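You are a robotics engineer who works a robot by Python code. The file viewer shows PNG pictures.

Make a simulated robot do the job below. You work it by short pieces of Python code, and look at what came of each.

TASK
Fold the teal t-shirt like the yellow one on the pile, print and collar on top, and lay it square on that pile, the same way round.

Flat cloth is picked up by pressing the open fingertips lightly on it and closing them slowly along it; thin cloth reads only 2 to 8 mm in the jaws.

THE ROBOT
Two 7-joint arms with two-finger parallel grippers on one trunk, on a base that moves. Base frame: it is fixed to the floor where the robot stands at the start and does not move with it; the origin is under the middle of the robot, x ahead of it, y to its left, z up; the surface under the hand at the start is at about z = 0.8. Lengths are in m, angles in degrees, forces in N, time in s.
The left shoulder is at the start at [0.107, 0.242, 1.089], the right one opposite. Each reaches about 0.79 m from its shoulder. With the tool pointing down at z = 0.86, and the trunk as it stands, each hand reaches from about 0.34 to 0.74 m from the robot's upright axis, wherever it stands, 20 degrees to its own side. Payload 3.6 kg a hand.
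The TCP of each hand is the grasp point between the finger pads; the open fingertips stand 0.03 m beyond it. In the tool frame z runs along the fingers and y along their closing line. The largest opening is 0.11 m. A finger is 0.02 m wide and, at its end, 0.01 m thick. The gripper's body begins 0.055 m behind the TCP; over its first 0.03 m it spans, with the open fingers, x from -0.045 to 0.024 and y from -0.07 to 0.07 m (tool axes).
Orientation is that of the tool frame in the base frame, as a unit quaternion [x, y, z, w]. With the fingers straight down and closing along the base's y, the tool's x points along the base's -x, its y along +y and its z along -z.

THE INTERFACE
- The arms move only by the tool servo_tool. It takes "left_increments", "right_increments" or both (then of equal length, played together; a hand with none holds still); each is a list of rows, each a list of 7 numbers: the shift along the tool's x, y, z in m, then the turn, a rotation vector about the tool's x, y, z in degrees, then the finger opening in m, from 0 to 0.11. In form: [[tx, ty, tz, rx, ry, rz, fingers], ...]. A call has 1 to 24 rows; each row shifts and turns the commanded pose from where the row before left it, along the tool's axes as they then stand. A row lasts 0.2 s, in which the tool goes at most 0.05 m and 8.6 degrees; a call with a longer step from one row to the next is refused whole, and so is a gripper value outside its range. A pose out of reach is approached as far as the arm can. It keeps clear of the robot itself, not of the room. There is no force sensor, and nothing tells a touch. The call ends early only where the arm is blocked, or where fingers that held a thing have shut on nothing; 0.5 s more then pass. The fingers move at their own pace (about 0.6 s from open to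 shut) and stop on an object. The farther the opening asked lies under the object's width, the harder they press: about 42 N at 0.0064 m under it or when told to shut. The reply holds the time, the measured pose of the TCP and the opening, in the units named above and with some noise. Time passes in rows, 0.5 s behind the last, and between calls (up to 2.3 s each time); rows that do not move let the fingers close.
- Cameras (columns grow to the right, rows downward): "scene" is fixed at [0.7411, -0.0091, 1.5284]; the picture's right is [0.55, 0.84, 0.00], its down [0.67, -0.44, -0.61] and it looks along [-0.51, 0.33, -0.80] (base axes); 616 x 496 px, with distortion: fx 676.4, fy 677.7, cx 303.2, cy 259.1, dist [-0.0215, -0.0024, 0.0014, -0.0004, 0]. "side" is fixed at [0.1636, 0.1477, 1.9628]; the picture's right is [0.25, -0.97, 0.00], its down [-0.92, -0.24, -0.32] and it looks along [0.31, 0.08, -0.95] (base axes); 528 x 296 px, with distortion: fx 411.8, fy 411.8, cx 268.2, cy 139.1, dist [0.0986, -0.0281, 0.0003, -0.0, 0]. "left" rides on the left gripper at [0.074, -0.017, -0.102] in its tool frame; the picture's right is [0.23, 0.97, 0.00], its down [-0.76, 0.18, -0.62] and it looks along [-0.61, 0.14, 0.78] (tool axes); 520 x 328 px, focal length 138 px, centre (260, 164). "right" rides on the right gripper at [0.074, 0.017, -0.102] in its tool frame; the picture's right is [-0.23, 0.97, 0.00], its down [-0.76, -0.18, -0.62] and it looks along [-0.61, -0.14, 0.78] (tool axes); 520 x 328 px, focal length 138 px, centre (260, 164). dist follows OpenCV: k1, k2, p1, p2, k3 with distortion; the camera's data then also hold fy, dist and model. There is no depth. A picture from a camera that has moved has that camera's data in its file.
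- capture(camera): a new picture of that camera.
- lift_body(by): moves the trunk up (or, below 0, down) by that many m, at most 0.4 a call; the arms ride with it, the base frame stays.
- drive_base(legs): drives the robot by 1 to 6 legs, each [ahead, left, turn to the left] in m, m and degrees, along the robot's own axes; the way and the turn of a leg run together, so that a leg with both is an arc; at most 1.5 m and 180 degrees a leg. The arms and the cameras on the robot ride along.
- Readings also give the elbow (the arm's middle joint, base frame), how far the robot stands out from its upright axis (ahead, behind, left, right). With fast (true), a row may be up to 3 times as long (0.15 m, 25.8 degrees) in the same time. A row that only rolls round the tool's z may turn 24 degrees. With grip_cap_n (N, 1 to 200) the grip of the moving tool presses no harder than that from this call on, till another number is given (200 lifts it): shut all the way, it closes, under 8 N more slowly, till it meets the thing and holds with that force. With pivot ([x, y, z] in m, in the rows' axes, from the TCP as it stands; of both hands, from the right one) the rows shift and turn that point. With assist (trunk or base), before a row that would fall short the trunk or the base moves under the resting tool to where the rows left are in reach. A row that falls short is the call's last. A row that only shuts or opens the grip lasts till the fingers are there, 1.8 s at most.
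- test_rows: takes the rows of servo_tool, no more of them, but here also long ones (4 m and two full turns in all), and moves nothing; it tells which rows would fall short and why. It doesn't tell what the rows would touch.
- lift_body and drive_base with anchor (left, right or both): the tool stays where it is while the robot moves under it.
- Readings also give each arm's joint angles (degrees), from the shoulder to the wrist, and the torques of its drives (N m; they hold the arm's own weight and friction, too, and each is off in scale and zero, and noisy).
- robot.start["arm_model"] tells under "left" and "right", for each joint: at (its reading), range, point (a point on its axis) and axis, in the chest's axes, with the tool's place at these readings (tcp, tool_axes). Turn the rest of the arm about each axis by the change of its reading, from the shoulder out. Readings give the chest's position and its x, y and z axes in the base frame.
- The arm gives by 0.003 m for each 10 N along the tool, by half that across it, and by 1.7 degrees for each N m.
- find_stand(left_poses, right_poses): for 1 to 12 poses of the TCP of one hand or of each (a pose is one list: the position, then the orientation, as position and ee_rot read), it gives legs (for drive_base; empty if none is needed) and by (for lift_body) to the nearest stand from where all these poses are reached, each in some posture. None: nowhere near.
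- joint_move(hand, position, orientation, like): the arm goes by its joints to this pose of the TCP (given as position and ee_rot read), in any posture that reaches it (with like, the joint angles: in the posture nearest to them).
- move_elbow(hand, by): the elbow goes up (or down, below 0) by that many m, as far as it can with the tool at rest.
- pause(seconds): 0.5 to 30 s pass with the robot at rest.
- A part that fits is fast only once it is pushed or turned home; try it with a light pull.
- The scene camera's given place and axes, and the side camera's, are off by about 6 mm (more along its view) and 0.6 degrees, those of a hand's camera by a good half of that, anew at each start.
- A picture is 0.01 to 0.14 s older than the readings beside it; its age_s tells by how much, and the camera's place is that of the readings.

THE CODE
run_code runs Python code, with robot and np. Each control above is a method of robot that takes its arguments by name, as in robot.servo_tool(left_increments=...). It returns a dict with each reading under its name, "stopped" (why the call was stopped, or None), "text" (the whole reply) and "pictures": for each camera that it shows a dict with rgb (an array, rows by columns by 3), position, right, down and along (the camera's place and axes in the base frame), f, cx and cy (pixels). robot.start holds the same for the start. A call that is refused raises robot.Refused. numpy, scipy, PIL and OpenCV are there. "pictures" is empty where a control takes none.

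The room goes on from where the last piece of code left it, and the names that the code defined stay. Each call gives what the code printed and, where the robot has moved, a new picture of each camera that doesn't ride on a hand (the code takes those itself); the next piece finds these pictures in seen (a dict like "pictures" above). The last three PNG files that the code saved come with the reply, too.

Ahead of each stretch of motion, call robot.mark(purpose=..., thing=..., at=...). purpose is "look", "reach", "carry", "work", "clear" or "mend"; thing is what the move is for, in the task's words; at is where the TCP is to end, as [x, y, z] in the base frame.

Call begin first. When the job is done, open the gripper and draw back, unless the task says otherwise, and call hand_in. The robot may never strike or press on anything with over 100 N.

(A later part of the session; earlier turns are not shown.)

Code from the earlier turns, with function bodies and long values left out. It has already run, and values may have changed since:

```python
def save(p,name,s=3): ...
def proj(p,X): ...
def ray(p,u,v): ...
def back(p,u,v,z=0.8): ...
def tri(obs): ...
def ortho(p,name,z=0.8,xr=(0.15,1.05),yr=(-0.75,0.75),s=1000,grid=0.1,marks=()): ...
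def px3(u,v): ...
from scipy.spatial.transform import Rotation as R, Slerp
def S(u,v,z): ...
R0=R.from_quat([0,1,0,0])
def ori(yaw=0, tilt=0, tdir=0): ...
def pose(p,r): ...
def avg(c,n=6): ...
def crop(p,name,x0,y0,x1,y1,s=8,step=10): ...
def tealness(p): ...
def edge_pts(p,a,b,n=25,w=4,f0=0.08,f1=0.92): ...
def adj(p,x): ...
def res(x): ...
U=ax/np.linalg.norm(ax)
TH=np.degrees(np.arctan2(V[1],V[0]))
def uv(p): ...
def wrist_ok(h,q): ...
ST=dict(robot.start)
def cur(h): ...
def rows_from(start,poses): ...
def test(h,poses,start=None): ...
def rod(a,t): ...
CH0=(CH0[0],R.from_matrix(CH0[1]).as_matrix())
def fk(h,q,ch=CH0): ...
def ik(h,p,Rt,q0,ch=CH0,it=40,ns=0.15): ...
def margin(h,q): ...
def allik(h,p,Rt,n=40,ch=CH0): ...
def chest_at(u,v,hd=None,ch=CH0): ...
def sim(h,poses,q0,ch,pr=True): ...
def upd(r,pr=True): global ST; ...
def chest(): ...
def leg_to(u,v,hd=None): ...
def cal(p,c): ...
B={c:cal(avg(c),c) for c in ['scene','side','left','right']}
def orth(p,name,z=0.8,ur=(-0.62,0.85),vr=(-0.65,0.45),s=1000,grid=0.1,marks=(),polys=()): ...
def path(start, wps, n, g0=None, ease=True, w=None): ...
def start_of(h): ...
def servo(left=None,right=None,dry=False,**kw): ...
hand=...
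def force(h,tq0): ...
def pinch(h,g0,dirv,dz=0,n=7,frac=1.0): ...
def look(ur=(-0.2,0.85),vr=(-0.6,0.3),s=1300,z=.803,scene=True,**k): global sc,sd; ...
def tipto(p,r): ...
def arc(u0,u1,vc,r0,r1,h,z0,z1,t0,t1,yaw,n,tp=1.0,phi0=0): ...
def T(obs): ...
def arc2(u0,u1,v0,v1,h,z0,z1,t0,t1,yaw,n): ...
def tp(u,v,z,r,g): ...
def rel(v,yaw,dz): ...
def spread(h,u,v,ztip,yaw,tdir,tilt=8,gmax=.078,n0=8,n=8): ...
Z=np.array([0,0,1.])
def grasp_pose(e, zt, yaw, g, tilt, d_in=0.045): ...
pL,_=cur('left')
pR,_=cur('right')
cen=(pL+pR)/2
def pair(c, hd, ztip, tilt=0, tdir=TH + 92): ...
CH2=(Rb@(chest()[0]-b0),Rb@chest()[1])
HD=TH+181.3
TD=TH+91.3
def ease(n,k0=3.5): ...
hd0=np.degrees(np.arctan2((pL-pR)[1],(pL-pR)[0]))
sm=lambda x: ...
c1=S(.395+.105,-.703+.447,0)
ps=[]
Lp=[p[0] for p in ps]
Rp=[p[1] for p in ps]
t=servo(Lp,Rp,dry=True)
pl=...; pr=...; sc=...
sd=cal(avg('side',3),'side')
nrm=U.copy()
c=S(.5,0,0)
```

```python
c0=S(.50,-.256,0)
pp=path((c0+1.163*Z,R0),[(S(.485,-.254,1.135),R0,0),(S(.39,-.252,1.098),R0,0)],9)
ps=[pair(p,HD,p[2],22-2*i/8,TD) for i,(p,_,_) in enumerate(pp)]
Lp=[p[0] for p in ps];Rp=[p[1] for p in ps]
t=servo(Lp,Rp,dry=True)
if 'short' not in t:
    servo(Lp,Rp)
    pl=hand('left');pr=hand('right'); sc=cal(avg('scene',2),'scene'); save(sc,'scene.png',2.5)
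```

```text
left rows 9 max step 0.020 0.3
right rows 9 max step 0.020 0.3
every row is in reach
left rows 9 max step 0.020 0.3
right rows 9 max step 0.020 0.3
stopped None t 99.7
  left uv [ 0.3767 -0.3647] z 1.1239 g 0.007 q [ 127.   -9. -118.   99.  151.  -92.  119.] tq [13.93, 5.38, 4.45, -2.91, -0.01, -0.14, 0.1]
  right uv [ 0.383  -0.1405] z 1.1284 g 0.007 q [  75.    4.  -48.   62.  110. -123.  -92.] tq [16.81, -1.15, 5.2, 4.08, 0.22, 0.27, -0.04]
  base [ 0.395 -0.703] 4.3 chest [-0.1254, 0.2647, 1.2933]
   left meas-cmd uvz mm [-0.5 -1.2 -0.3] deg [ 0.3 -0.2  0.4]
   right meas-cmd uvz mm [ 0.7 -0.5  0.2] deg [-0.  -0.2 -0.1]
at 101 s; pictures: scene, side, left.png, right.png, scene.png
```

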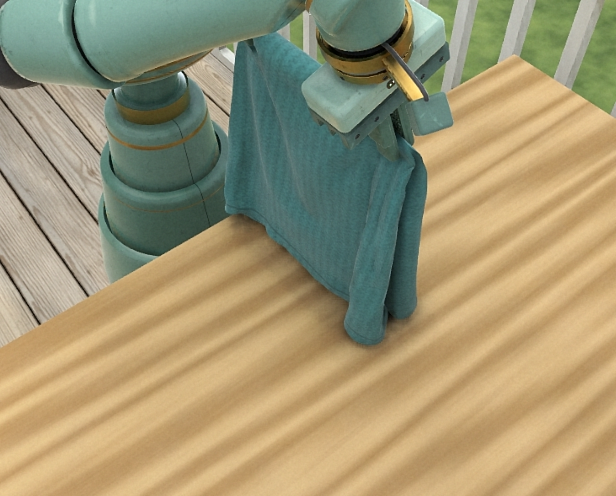

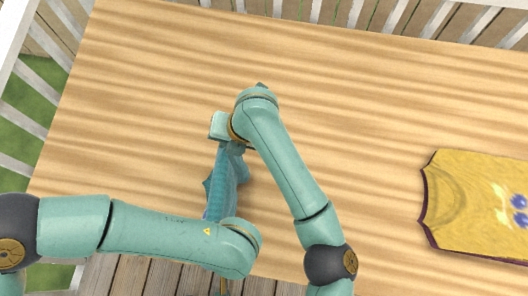

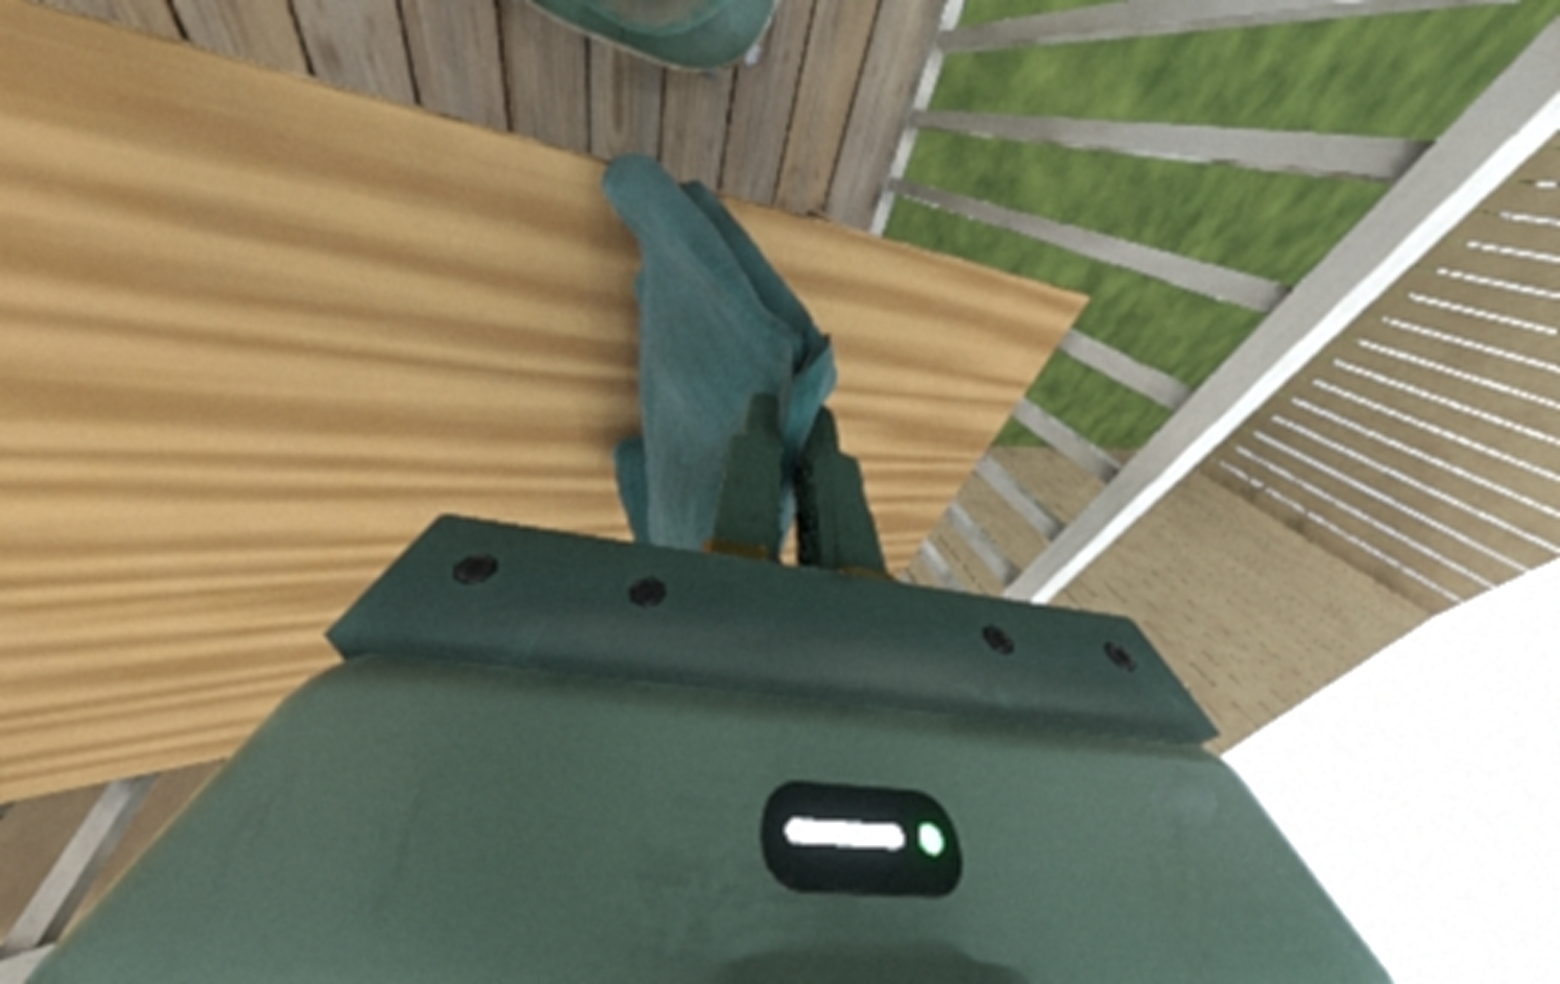

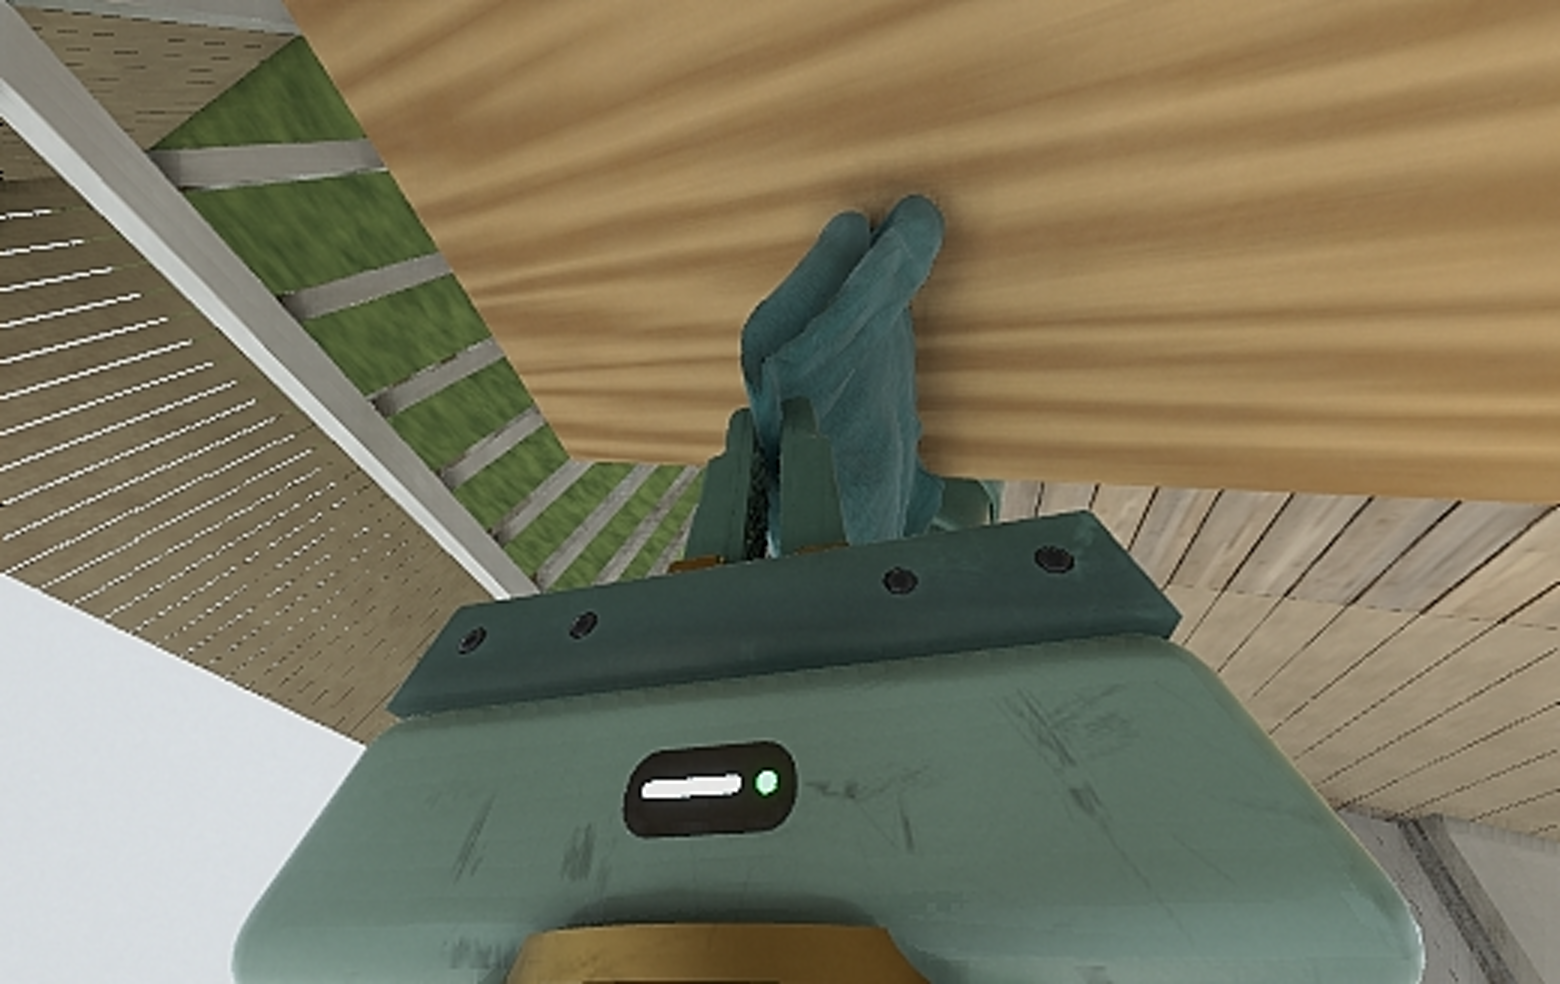

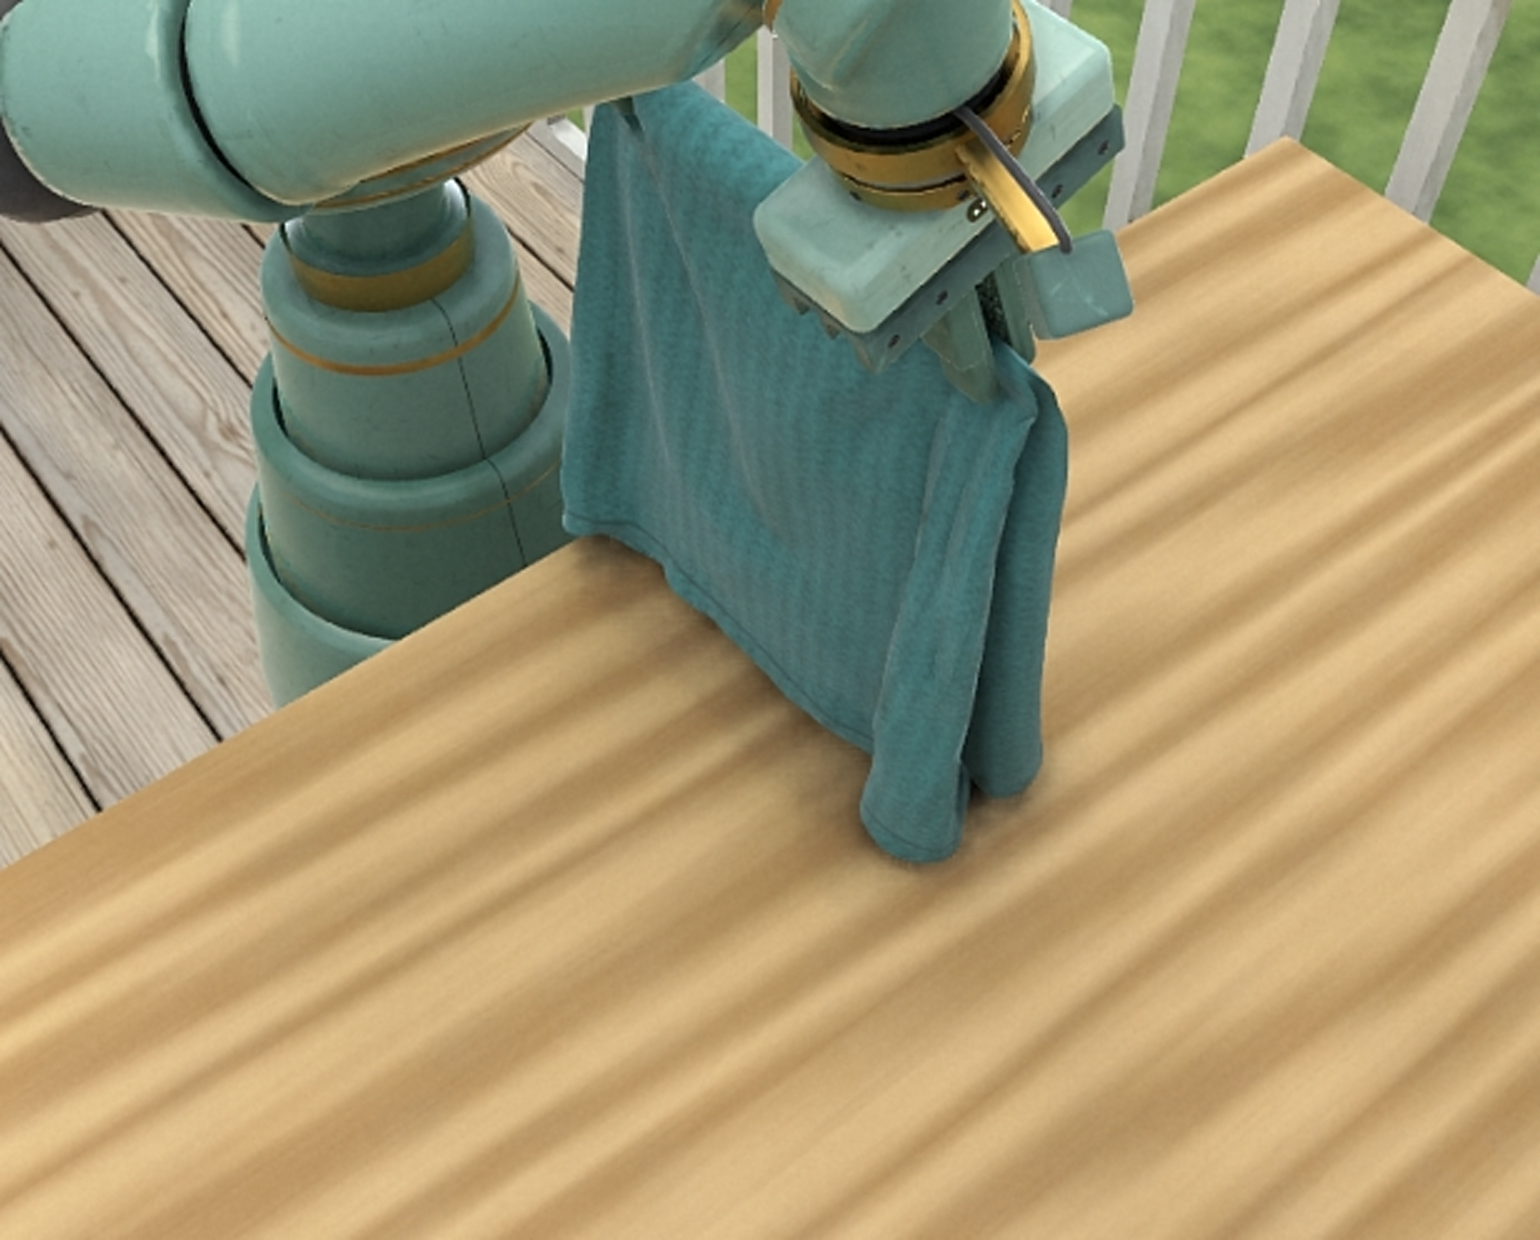

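```python
X,e=tri([(B['right'],*px3(870,25)),(B['left'],*px3(690,22))]); print('wheel',(uv(X)-[.051,-.775]).round(3),X[2].round(3),e)
X,e=tri([(B['right'],*px3(828,80)),(B['left'],*px3(648,45))]); print('wheel in',(uv(X)-[.051,-.775]).round(3),X[2].round(3),e)
for z in (.05,.1,.15):
    print(z,[ (uv(back(B['right'],*px3(a,b),z))-[.051,-.775]).round(3) for a,b in [(548,10),(597,115),(650,138),(750,115)]])
for px in [(500,323),(513,338),(503,345)]: print('leg',uv(back(B['right'],*px3(*px),0)).round(3))
for px in [(208,92),(218,118)]: print('leg',uv(back(B['left'],*px3(*px),0)).round(3))
qL=ST['left_joint angles'];qR=ST['right_joint angles']
def lerp_ch(f):
    r=Slerp([0,1],R.from_matrix([CH0[1],CH2[1]]))(f).as_matrix(); return (CH0[0]*(1-f)+CH2[0]*f,r)
ch=chest_at(-.19,-.558,ch=CH2); print('B2')
ps=[pair(S(u,-.106,0),HD,z,t,TD) for u,z,t in [(-.195,1.098,20),(-.28,1.03,16)]]
qL=sim('left',[p[0] for p in ps],qL,ch)[-1];qR=sim('right',[p[1] for p in ps],qR,ch)[-1]
for f,ur,vr in ((1,-.35,-.558),(.5,-.35,-.565),(0,-.35,-.575)):
    ch=chest_at(ur,vr,ch=lerp_ch(f)); print('D',f)
    ps=[pair(S(u,-.105,0),HD,z,t,TD) for u,z,t in [(-.28,1.03,16),(-.40,.92,20),(-.465,.838,10),(-.465,.838,20)]]
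    sim('left',[p[0] for p in ps],qL,ch);sim('right',[p[1] for p in ps],qR,ch)
```

```text
wheel [0.239 0.125] 0.152 [array([-0. , -1.4]), array([-0.1,  1.4])]
wheel in [0.166 0.167] 0.128 [array([-0.1, -1.9]), array([-0.1,  1.9])]
0.05 [array([-0.286, -0.028]), array([-0.27 ,  0.115]), array([-0.184,  0.169]), array([0.019, 0.181])]
0.1 [array([-0.27 , -0.014]), array([-0.255,  0.122]), array([-0.173,  0.174]), array([0.021, 0.185])]
0.15 [array([-0.254, -0.001]), array([-0.24 ,  0.128]), array([-0.161,  0.178]), array([0.023, 0.189])]
leg [-0.684 -0.354]
leg [-0.675 -0.312]
leg [-0.713 -0.301]
leg [-0.679 -0.358]
leg [-0.683 -0.317]
B2
   l [-0.21 -0.22] 1.12 [ 116.   -4. -108.   98.  147. -107.  130.] err 0.000 0.0 m 17.0 elb [ 0.   -0.22] 1.4
   l [-0.29 -0.22] 1.06 [  97.  -16. -103.   81.  135. -113.  134.] err 0.000 0.0 m 7.0 elb [-0.06 -0.22] 1.3
   r [-0.2   0.01] 1.13 [  79.    8.  -57.   63.  114. -116.  -94.] err 0.000 0.0 m 31.0 elb [-0.45 -0.2 ] 1.23
   r [-0.29  0.01] 1.06 [  73.   19.  -61.   69.  111. -111. -101.] err 0.000 0.0 m 42.0 elb [-0.51 -0.22] 1.2
D 1
   l [-0.29 -0.22] 1.06 [ 105.   12. -110.  113.  128. -103.  131.] err 0.000 0.0 m 31.0 elb [-0.07 -0.2 ] 1.34
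   l [-0.41 -0.22] 0.95 [  80.  -12. -107.   79.  119. -115.  133.] err 0.000 0.0 m 11.0 elb [-0.2  -0.22] 1.21
   l [-0.47 -0.22] 0.87 [  58.  -18.  -94.   60.   90. -109.  118.] err 0.000 0.0 m 5.0 elb [-0.23 -0.28] 1.12
   l [-0.48 -0.22] 0.86 [  55.  -23.  -92.   43.   90. -119.  118.] err 0.050 4.6 m 0.0 elb [-0.26 -0.3 ] 1.12
   r [-0.29  0.01] 1.06 [  80.   -7.  -67.   44.  105. -102. -103.] err 0.000 0.0 m 16.0 elb [-0.53 -0.21] 1.23
   r [-0.41  0.01] 0.95 [  64.   12.  -63.   57.   99.  -93. -118.] err 0.000 0.0 m 35.0 elb [-0.63 -0.23] 1.15
   r [-0.47  0.01] 0.87 [  60.   11.  -65.   46.   90.  -88. -126.] err 0.000 0.0 m 34.0 elb [-0.63 -0.24] 1.13
   r [-0.47  0.01] 0.87 [  57.   14.  -58.   46.   94.  -85. -136.] err 0.000 0.0 m 36.0 elb [-0.64 -0.25] 1.12
D 0.5
   l [-0.29 -0.22] 1.06 [ 128.   12. -107.  117.  146. -103.  129.] err 0.000 0.0 m 18.0 elb [-0.07 -0.21] 1.33
   l [-0.41 -0.22] 0.95 [ 106.  -13. -108.   91.  137. -109.  137.] err 0.000 0.0 m 10.0 elb [-0.21 -0.19] 1.22
   l [-0.47 -0.22] 0.87 [  84.  -16. -102.   79.  114. -110.  134.] err 0.000 0.0 m 7.0 elb [-0.22 -0.21] 1.11
   l [-0.48 -0.22] 0.86 [  81.  -23. -102.   67.  121. -123.  137.] err 0.006 0.7 m 0.0 elb [-0.26 -0.23] 1.1
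   r [-0.29  0.01] 1.06 [  94.   -3.  -67.   55.  119. -113.  -88.] err 0.000 0.0 m 20.0 elb [-0.55 -0.18] 1.17
   r [-0.41  0.01] 0.95 [  77.   19.  -64.   74.  111. -104. -100.] err 0.000 0.0 m 42.0 elb [-0.67 -0.2 ] 1.09
   r [-0.47  0.01] 0.87 [  72.   22.  -69.   72.  102. -102. -105.] err 0.000 0.0 m 45.0 elb [-0.68 -0.22] 1.06
   r [-0.47  0.01] 0.87 [  67.   25.  -62.   72.  104.  -97. -114.] err 0.000 0.0 m 48.0 elb [-0.7  -0.23] 1.05
D 0
   l [-0.29 -0.22] 1.06 [ 146.   14. -101.  114.  164. -112.  128.] err 0.005 1.6 m 0.0 elb [-0.06 -0.23] 1.29
   l [-0.41 -0.22] 0.95 [ 128.  -12. -103.   95.  153. -111.  137.] err 0.000 0.0 m 11.0 elb [-0.2  -0.19] 1.21
   l [-0.47 -0.22] 0.87 [ 110.  -17. -101.   88.  132. -105.  138.] err 0.000 0.0 m 6.0 elb [-0.23 -0.18] 1.11
   l [-0.48 -0.22] 0.86 [ 109.  -23. -103.   77.  142. -119.  141.] err 0.007 0.9 m 0.0 elb [-0.26 -0.19] 1.11
   r [-0.29  0.01] 1.06 [ 111.   -3.  -67.   54.  133. -123.  -79.] err 0.000 0.0 m 20.0 elb [-0.55 -0.16] 1.14
   r [-0.41  0.01] 0.95 [  94.   22.  -66.   82.  125. -111.  -88.] err 0.000 0.0 m 39.0 elb [-0.68 -0.17] 1.05
   r [-0.47  0.01] 0.87 [  89.   28.  -74.   84.  117. -109.  -92.] err 0.000 0.0 m 47.0 elb [-0.71 -0.19] 1.02
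   r [-0.47  0.01] 0.87 [  84.   32.  -67.   85.  118. -103. -100.] err 0.000 0.0 m 46.0 elb [-0.73 -0.2 ] 1.01
at 101 s; pictures: none, as the robot has not moved
```

```python
l1=leg_to(.08,-.558); l2=[0.0,-.265,0.0]; print(l1,l2)
r=upd(robot.drive_base(legs=[l1,l2])); CMD={}
pl=hand('left');pr=hand('right'); sd=cal(avg('side',3),'side'); crop(sd,'c1.png',330,100,528,296,6,step=20)
```

```text
[0.146621799611888, -0.31450388533793794, 0.6092185543728164] [0.0, -0.265, 0.0]
stopped None t 105.6
  left uv [-0.1973 -0.2134] z 1.1238 g 0.007 q [ 127.   -9. -118.   99.  151.  -92.  118.] tq [13.82, 4.67, 4.41, -3.32, 0.13, -0.23, 0.14]
  right uv [-0.1863  0.0106] z 1.1285 g 0.007 q [  75.    4.  -48.   62.  110. -123.  -92.] tq [17.36, -1.27, 5.4, 4.31, 0.21, 0.32, -0.04]
  base [-0.18 -0.55] 5.5 chest [0.0747, -0.2994, 1.2932]
at 106 s; pictures: scene, side, left.png, right.png, c1.png
```

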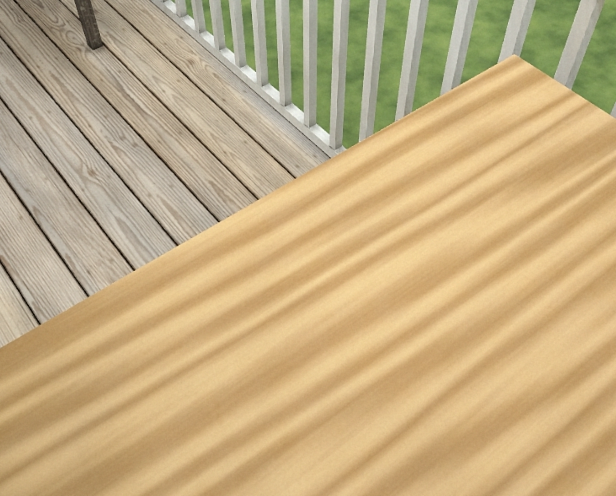

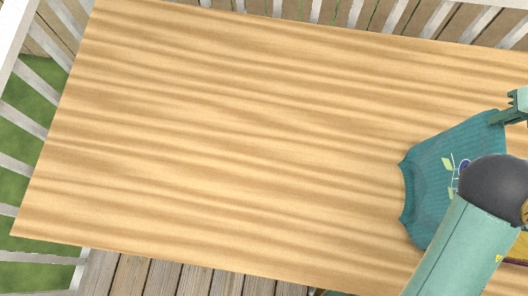

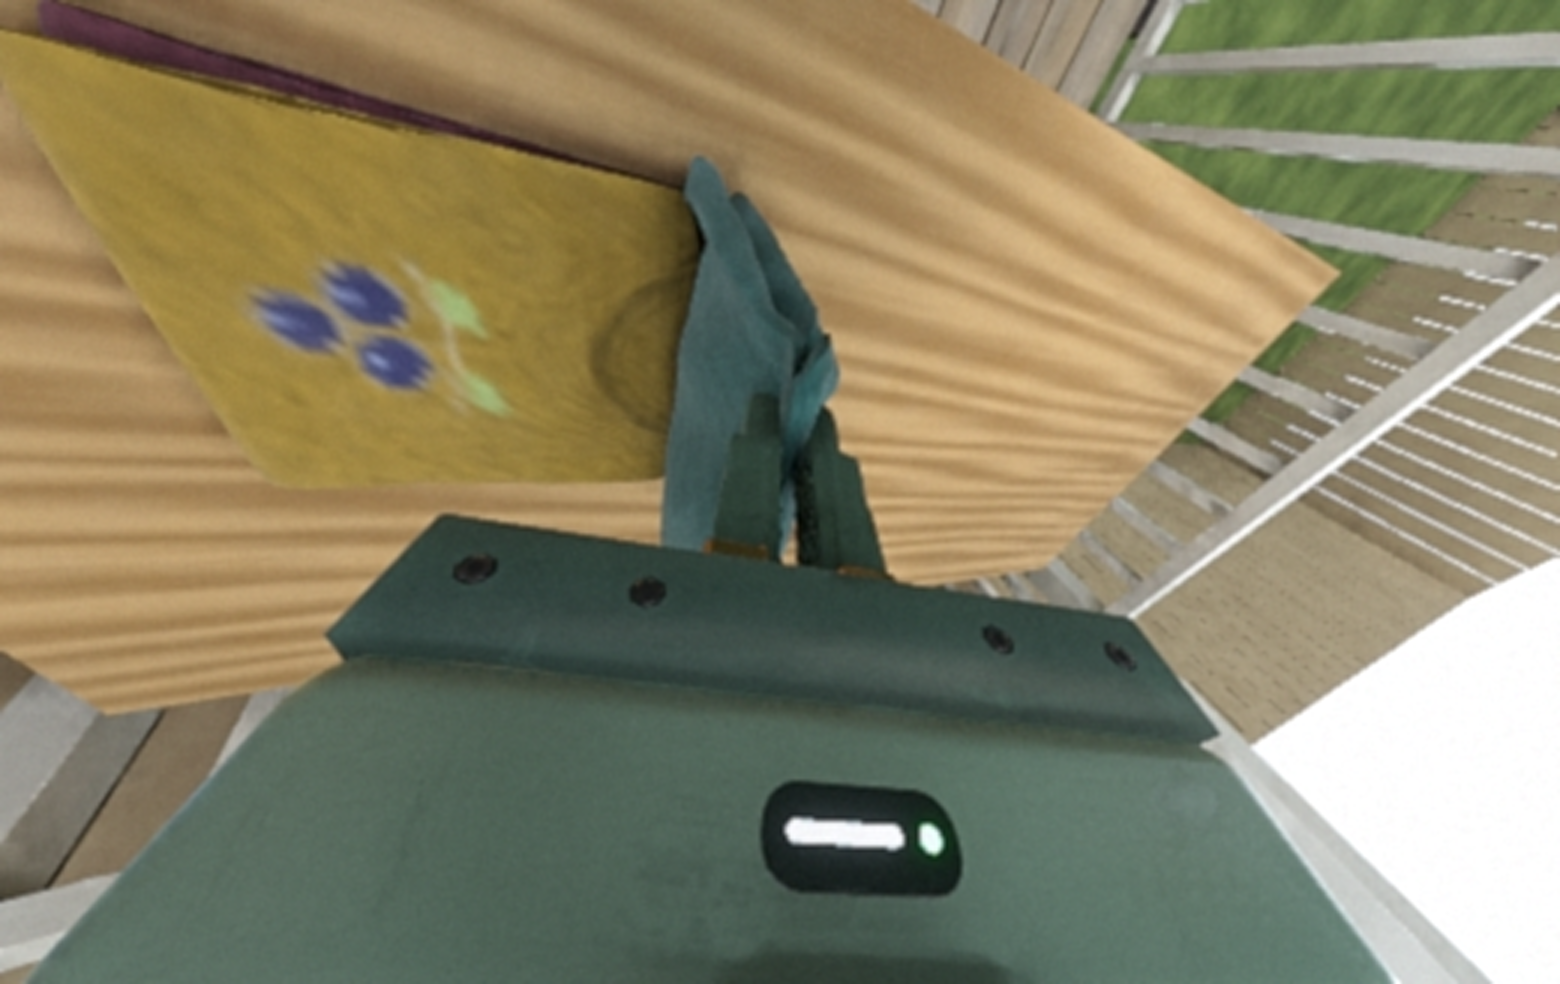

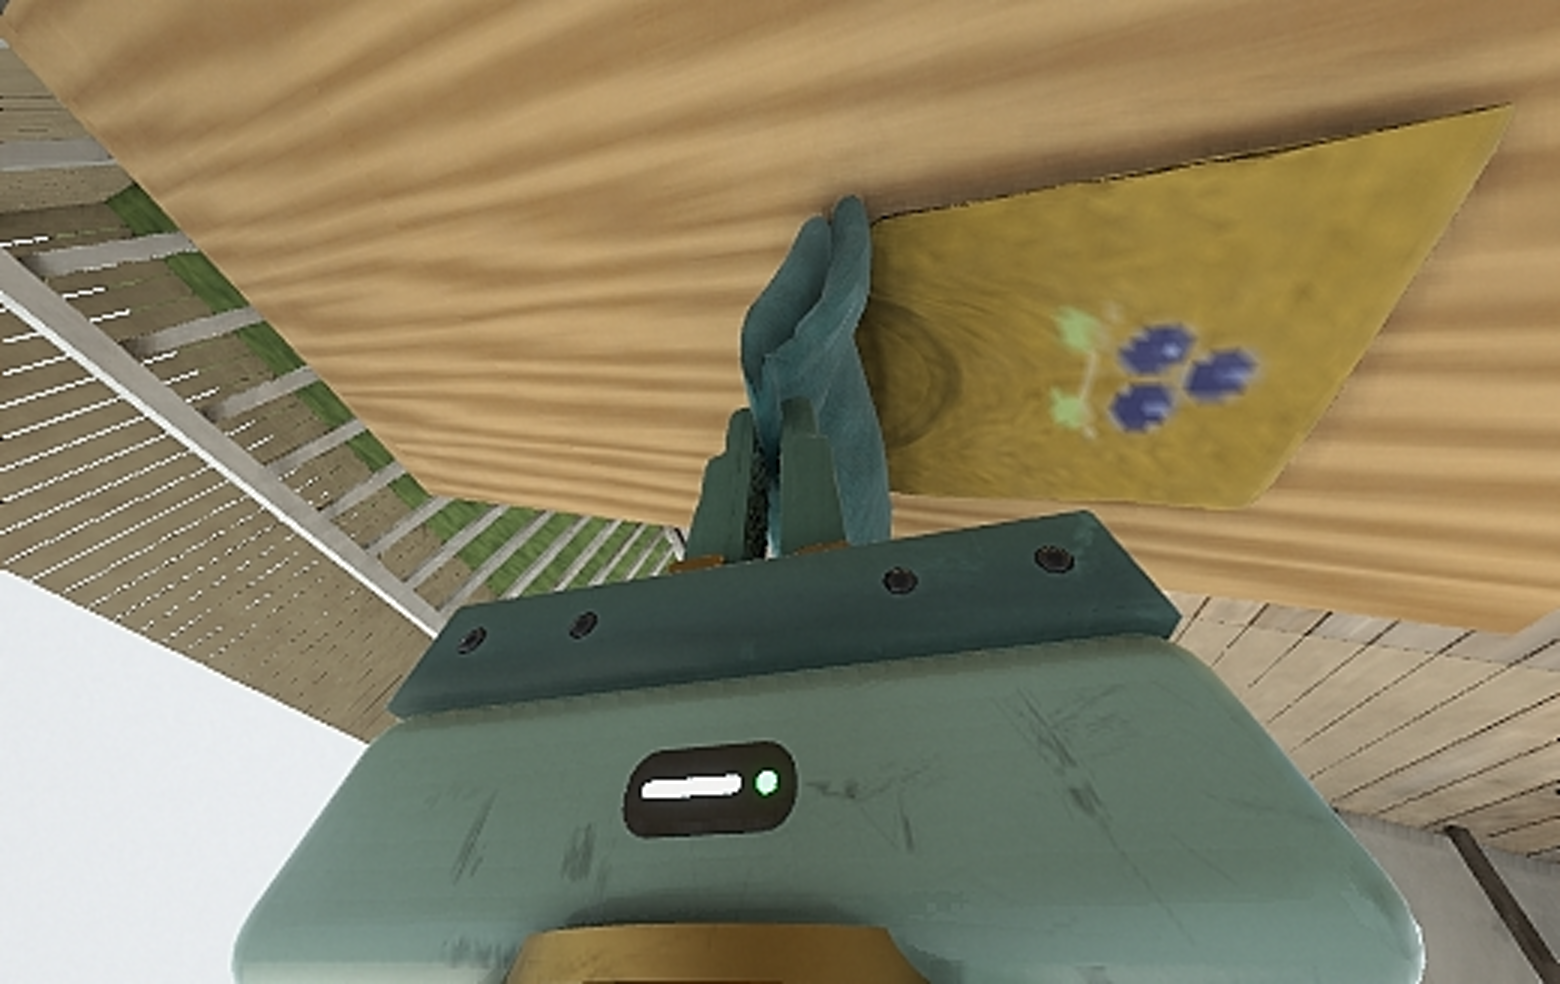

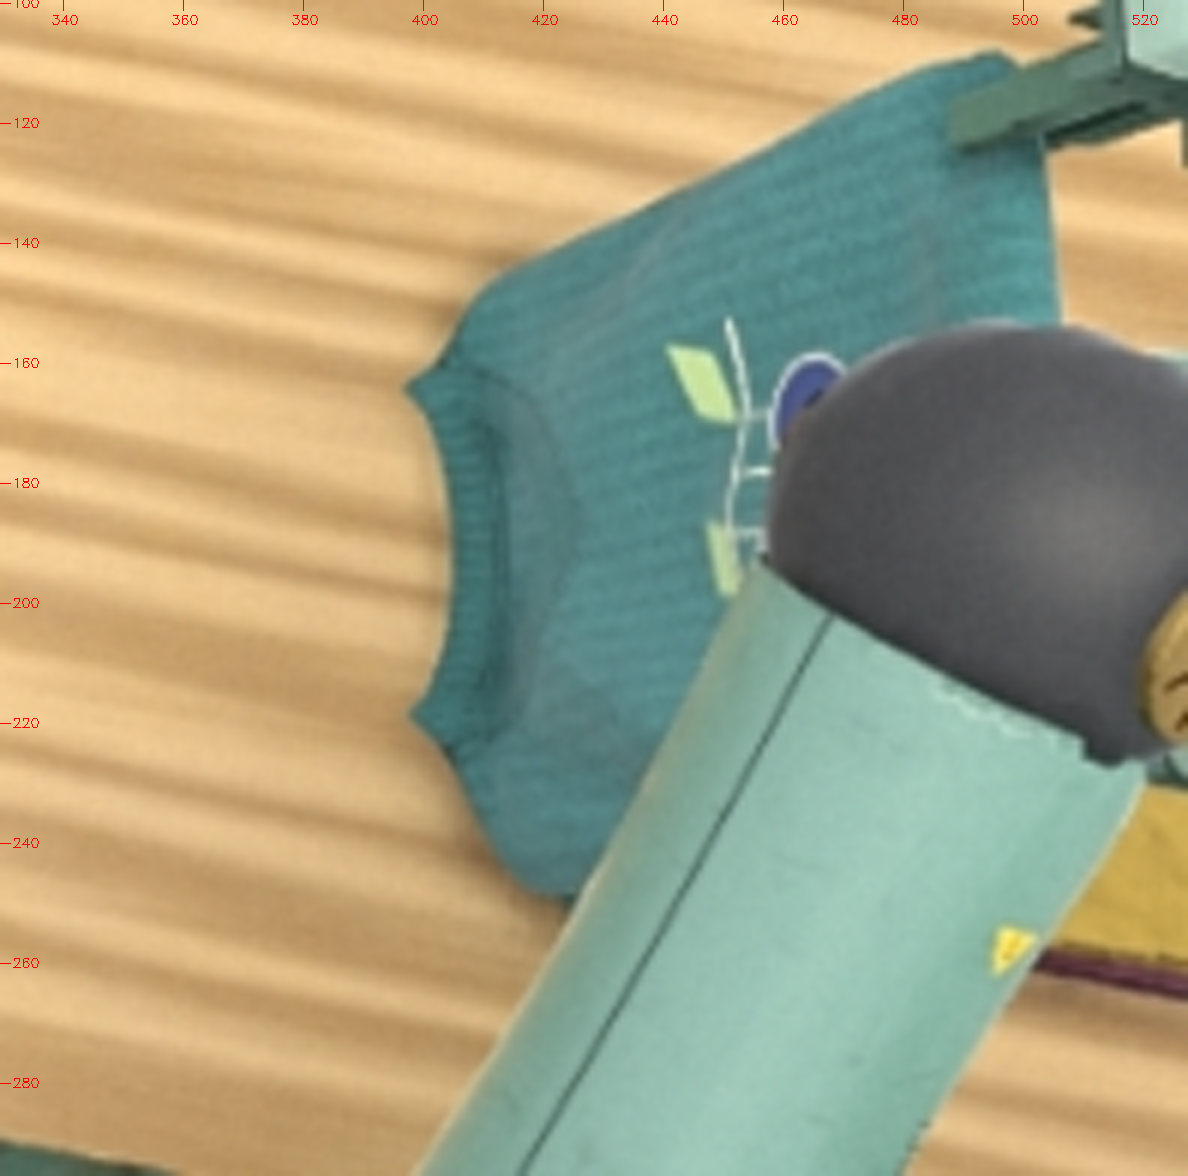

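```python
pl=avg('left',4);pr=avg('right',4)
print('yellow fold near');T([(pl,*px3(-12,30)),(pr,*px3(1250,510))])
print('yellow fold far');T([(pl,*px3(270,486)),(pr,*px3(1513,103))])
print('berry tip');T([(pl,*px3(295,320)),(pr,*px3(1220,375))])
for px in [(397,164),(397.5,218.5)]: print('collar',uv(back(sd,*px,.805)).round(3))
YEL=[(-.127,-.039),(-.166,.029),(-.487,.031),(-.491,-.234),(-.176,-.247),(-.133,-.186)]
orth(pl,'a.png',z=.825,ur=(-.58,-.02),vr=(-.33,.12),s=2000,grid=.05,polys=[YEL])
orth(pr,'b.png',z=.825,ur=(-.58,-.02),vr=(-.33,.12),s=2000,grid=.05,polys=[YEL])
```

```text
yellow fold near
[-0.487 -0.238] 0.8319 [array([2.9, 0.7]), array([1.1, 0.3])]
yellow fold far
[-0.488  0.035] 0.8212 [array([ 2.3, -0.5]), array([ 4.9, -0.6])]
berry tip
[-0.429 -0.113] 0.818 [array([ 3., -0.]), array([2.6, 0.3])]
collar [-0.063 -0.031]
collar [-0.074 -0.186]
at 106 s; pictures: a.png, b.png
```

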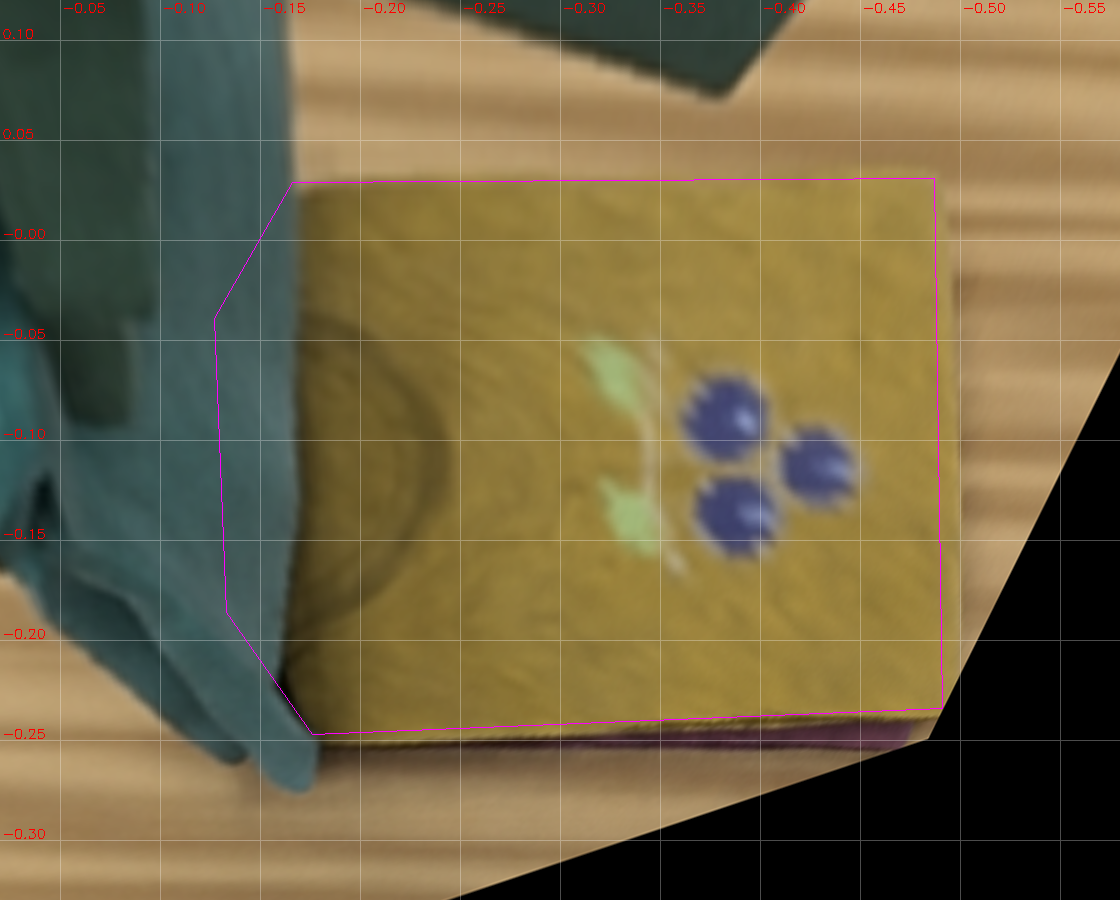

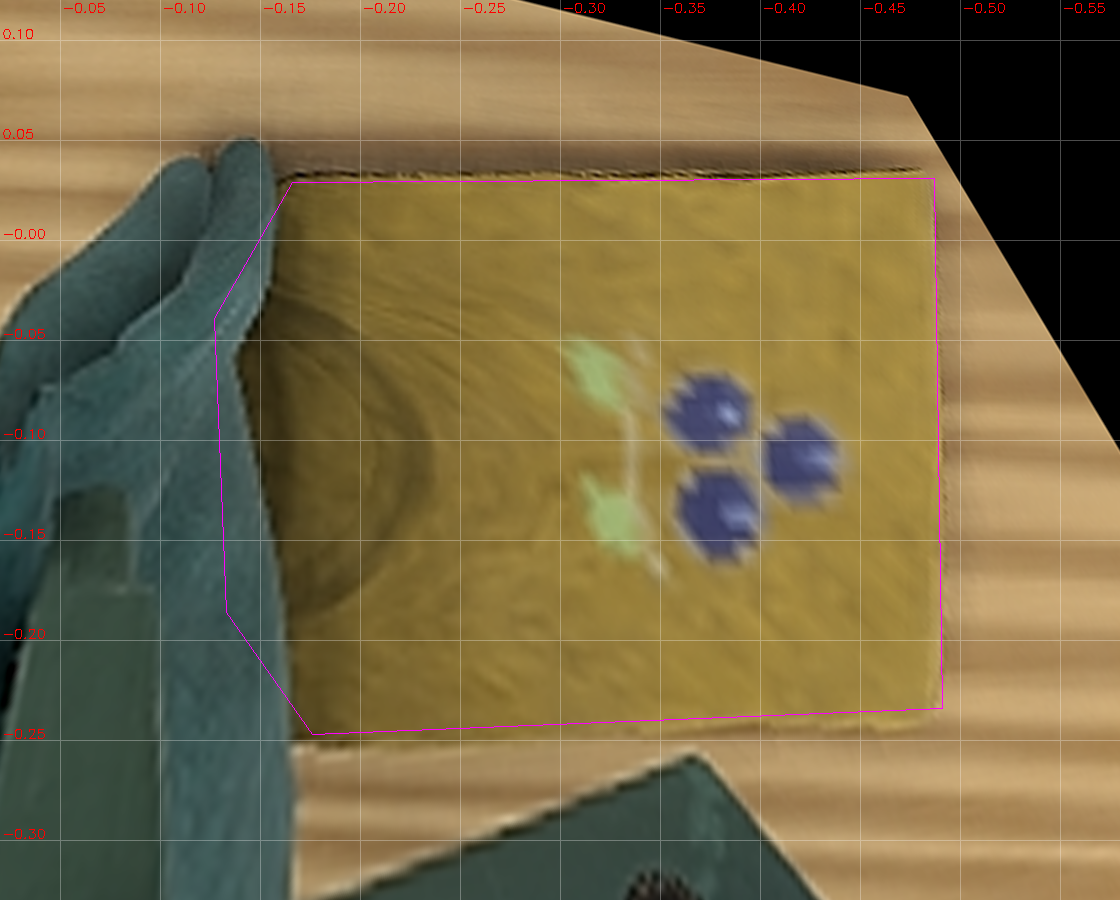

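```python
def tipof(h): p,r=cur(h); return p+r.apply([0,0,.03])
def cline(u): return -.103+(u+.492)*(-np.tan(np.radians(1.3)))
def pairpath(wps,n,t0,t1):
    a,b=tipof('left'),tipof('right'); c=(a+b)/2; h0=np.degrees(np.arctan2((a-b)[1],(a-b)[0]))%360
    pp=path((c,R0),[(w,R0,0) for w in wps],n); e=ease(n,2.6)
    ps=[pair(p,h0+(HD-h0)*s,p[2],t0+(t1-t0)*s,TD) for (p,_,_),s in zip(pp,e)]
    return [p[0] for p in ps],[p[1] for p in ps]
Lp,Rp=pairpath([S(-.225,-.104,1.078),S(-.275,cline(-.275)+.001,1.035)],8,20,17)
t=servo(Lp,Rp,dry=True)
if 'short' not in t:
    servo(Lp,Rp)
    r=upd(robot.drive_base(legs=[leg_to(-.365,-.552)],anchor='both')); CMD={}
    print(uv(tipof('left')),uv(tipof('right')))
    pl=hand('left');pr=hand('right'); sd=cal(avg('side',3),'side'); crop(sd,'c1.png',330,100,528,296,6,step=20)
```

```text
left rows 8 max step 0.018 0.6
right rows 8 max step 0.018 0.5
every row is in reach
left rows 8 max step 0.018 0.6
right rows 8 max step 0.018 0.5
stopped None t 108.1
  left uv [-0.2865 -0.2193] z 1.0619 g 0.007 q [ 103.  -19. -108.   81.  138. -107.  130.] tq [14.91, 2.92, 5.63, -0.93, -0.01, -0.04, 0.07]
  right uv [-0.2805  0.0045] z 1.0657 g 0.007 q [  65.   17.  -47.   73.  108. -123.  -96.] tq [16.55, 0.14, 5.17, 4.21, 0.24, 0.13, 0.01]
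  base [-0.18 -0.55] 5.5 chest [0.0741, -0.2991, 1.295]
   left meas-cmd uvz mm [-0.2 -0.9  0.2] deg [ 0.1 -0.1  0.1]
   right meas-cmd uvz mm [ 0.7 -0.5  0. ] deg [ 0.2  0.2 -0. ]
stopped None t 112.9
  left uv [-0.2853 -0.2188] z 1.062 g 0.007 q [ 108.   15. -112.  117.  128. -101.  131.] tq [14.51, 1.65, 5.67, -0.7, 0.18, -0.04, 0.08]
  right uv [-0.2789  0.0047] z 1.0658 g 0.007 q [  76.  -13.  -52.   41.   93. -109. -102.] tq [16.3, -2.03, 3.71, 4.96, 0.15, 0.22, 0.01]
  base [-0.373 -0.553] 5.0 chest [0.0889, -0.4839, 1.2906]
[-0.2763961  -0.21907713] [-0.27017595  0.00445354]
at 114 s; pictures: scene, side, left.png, right.png, c1.png
```

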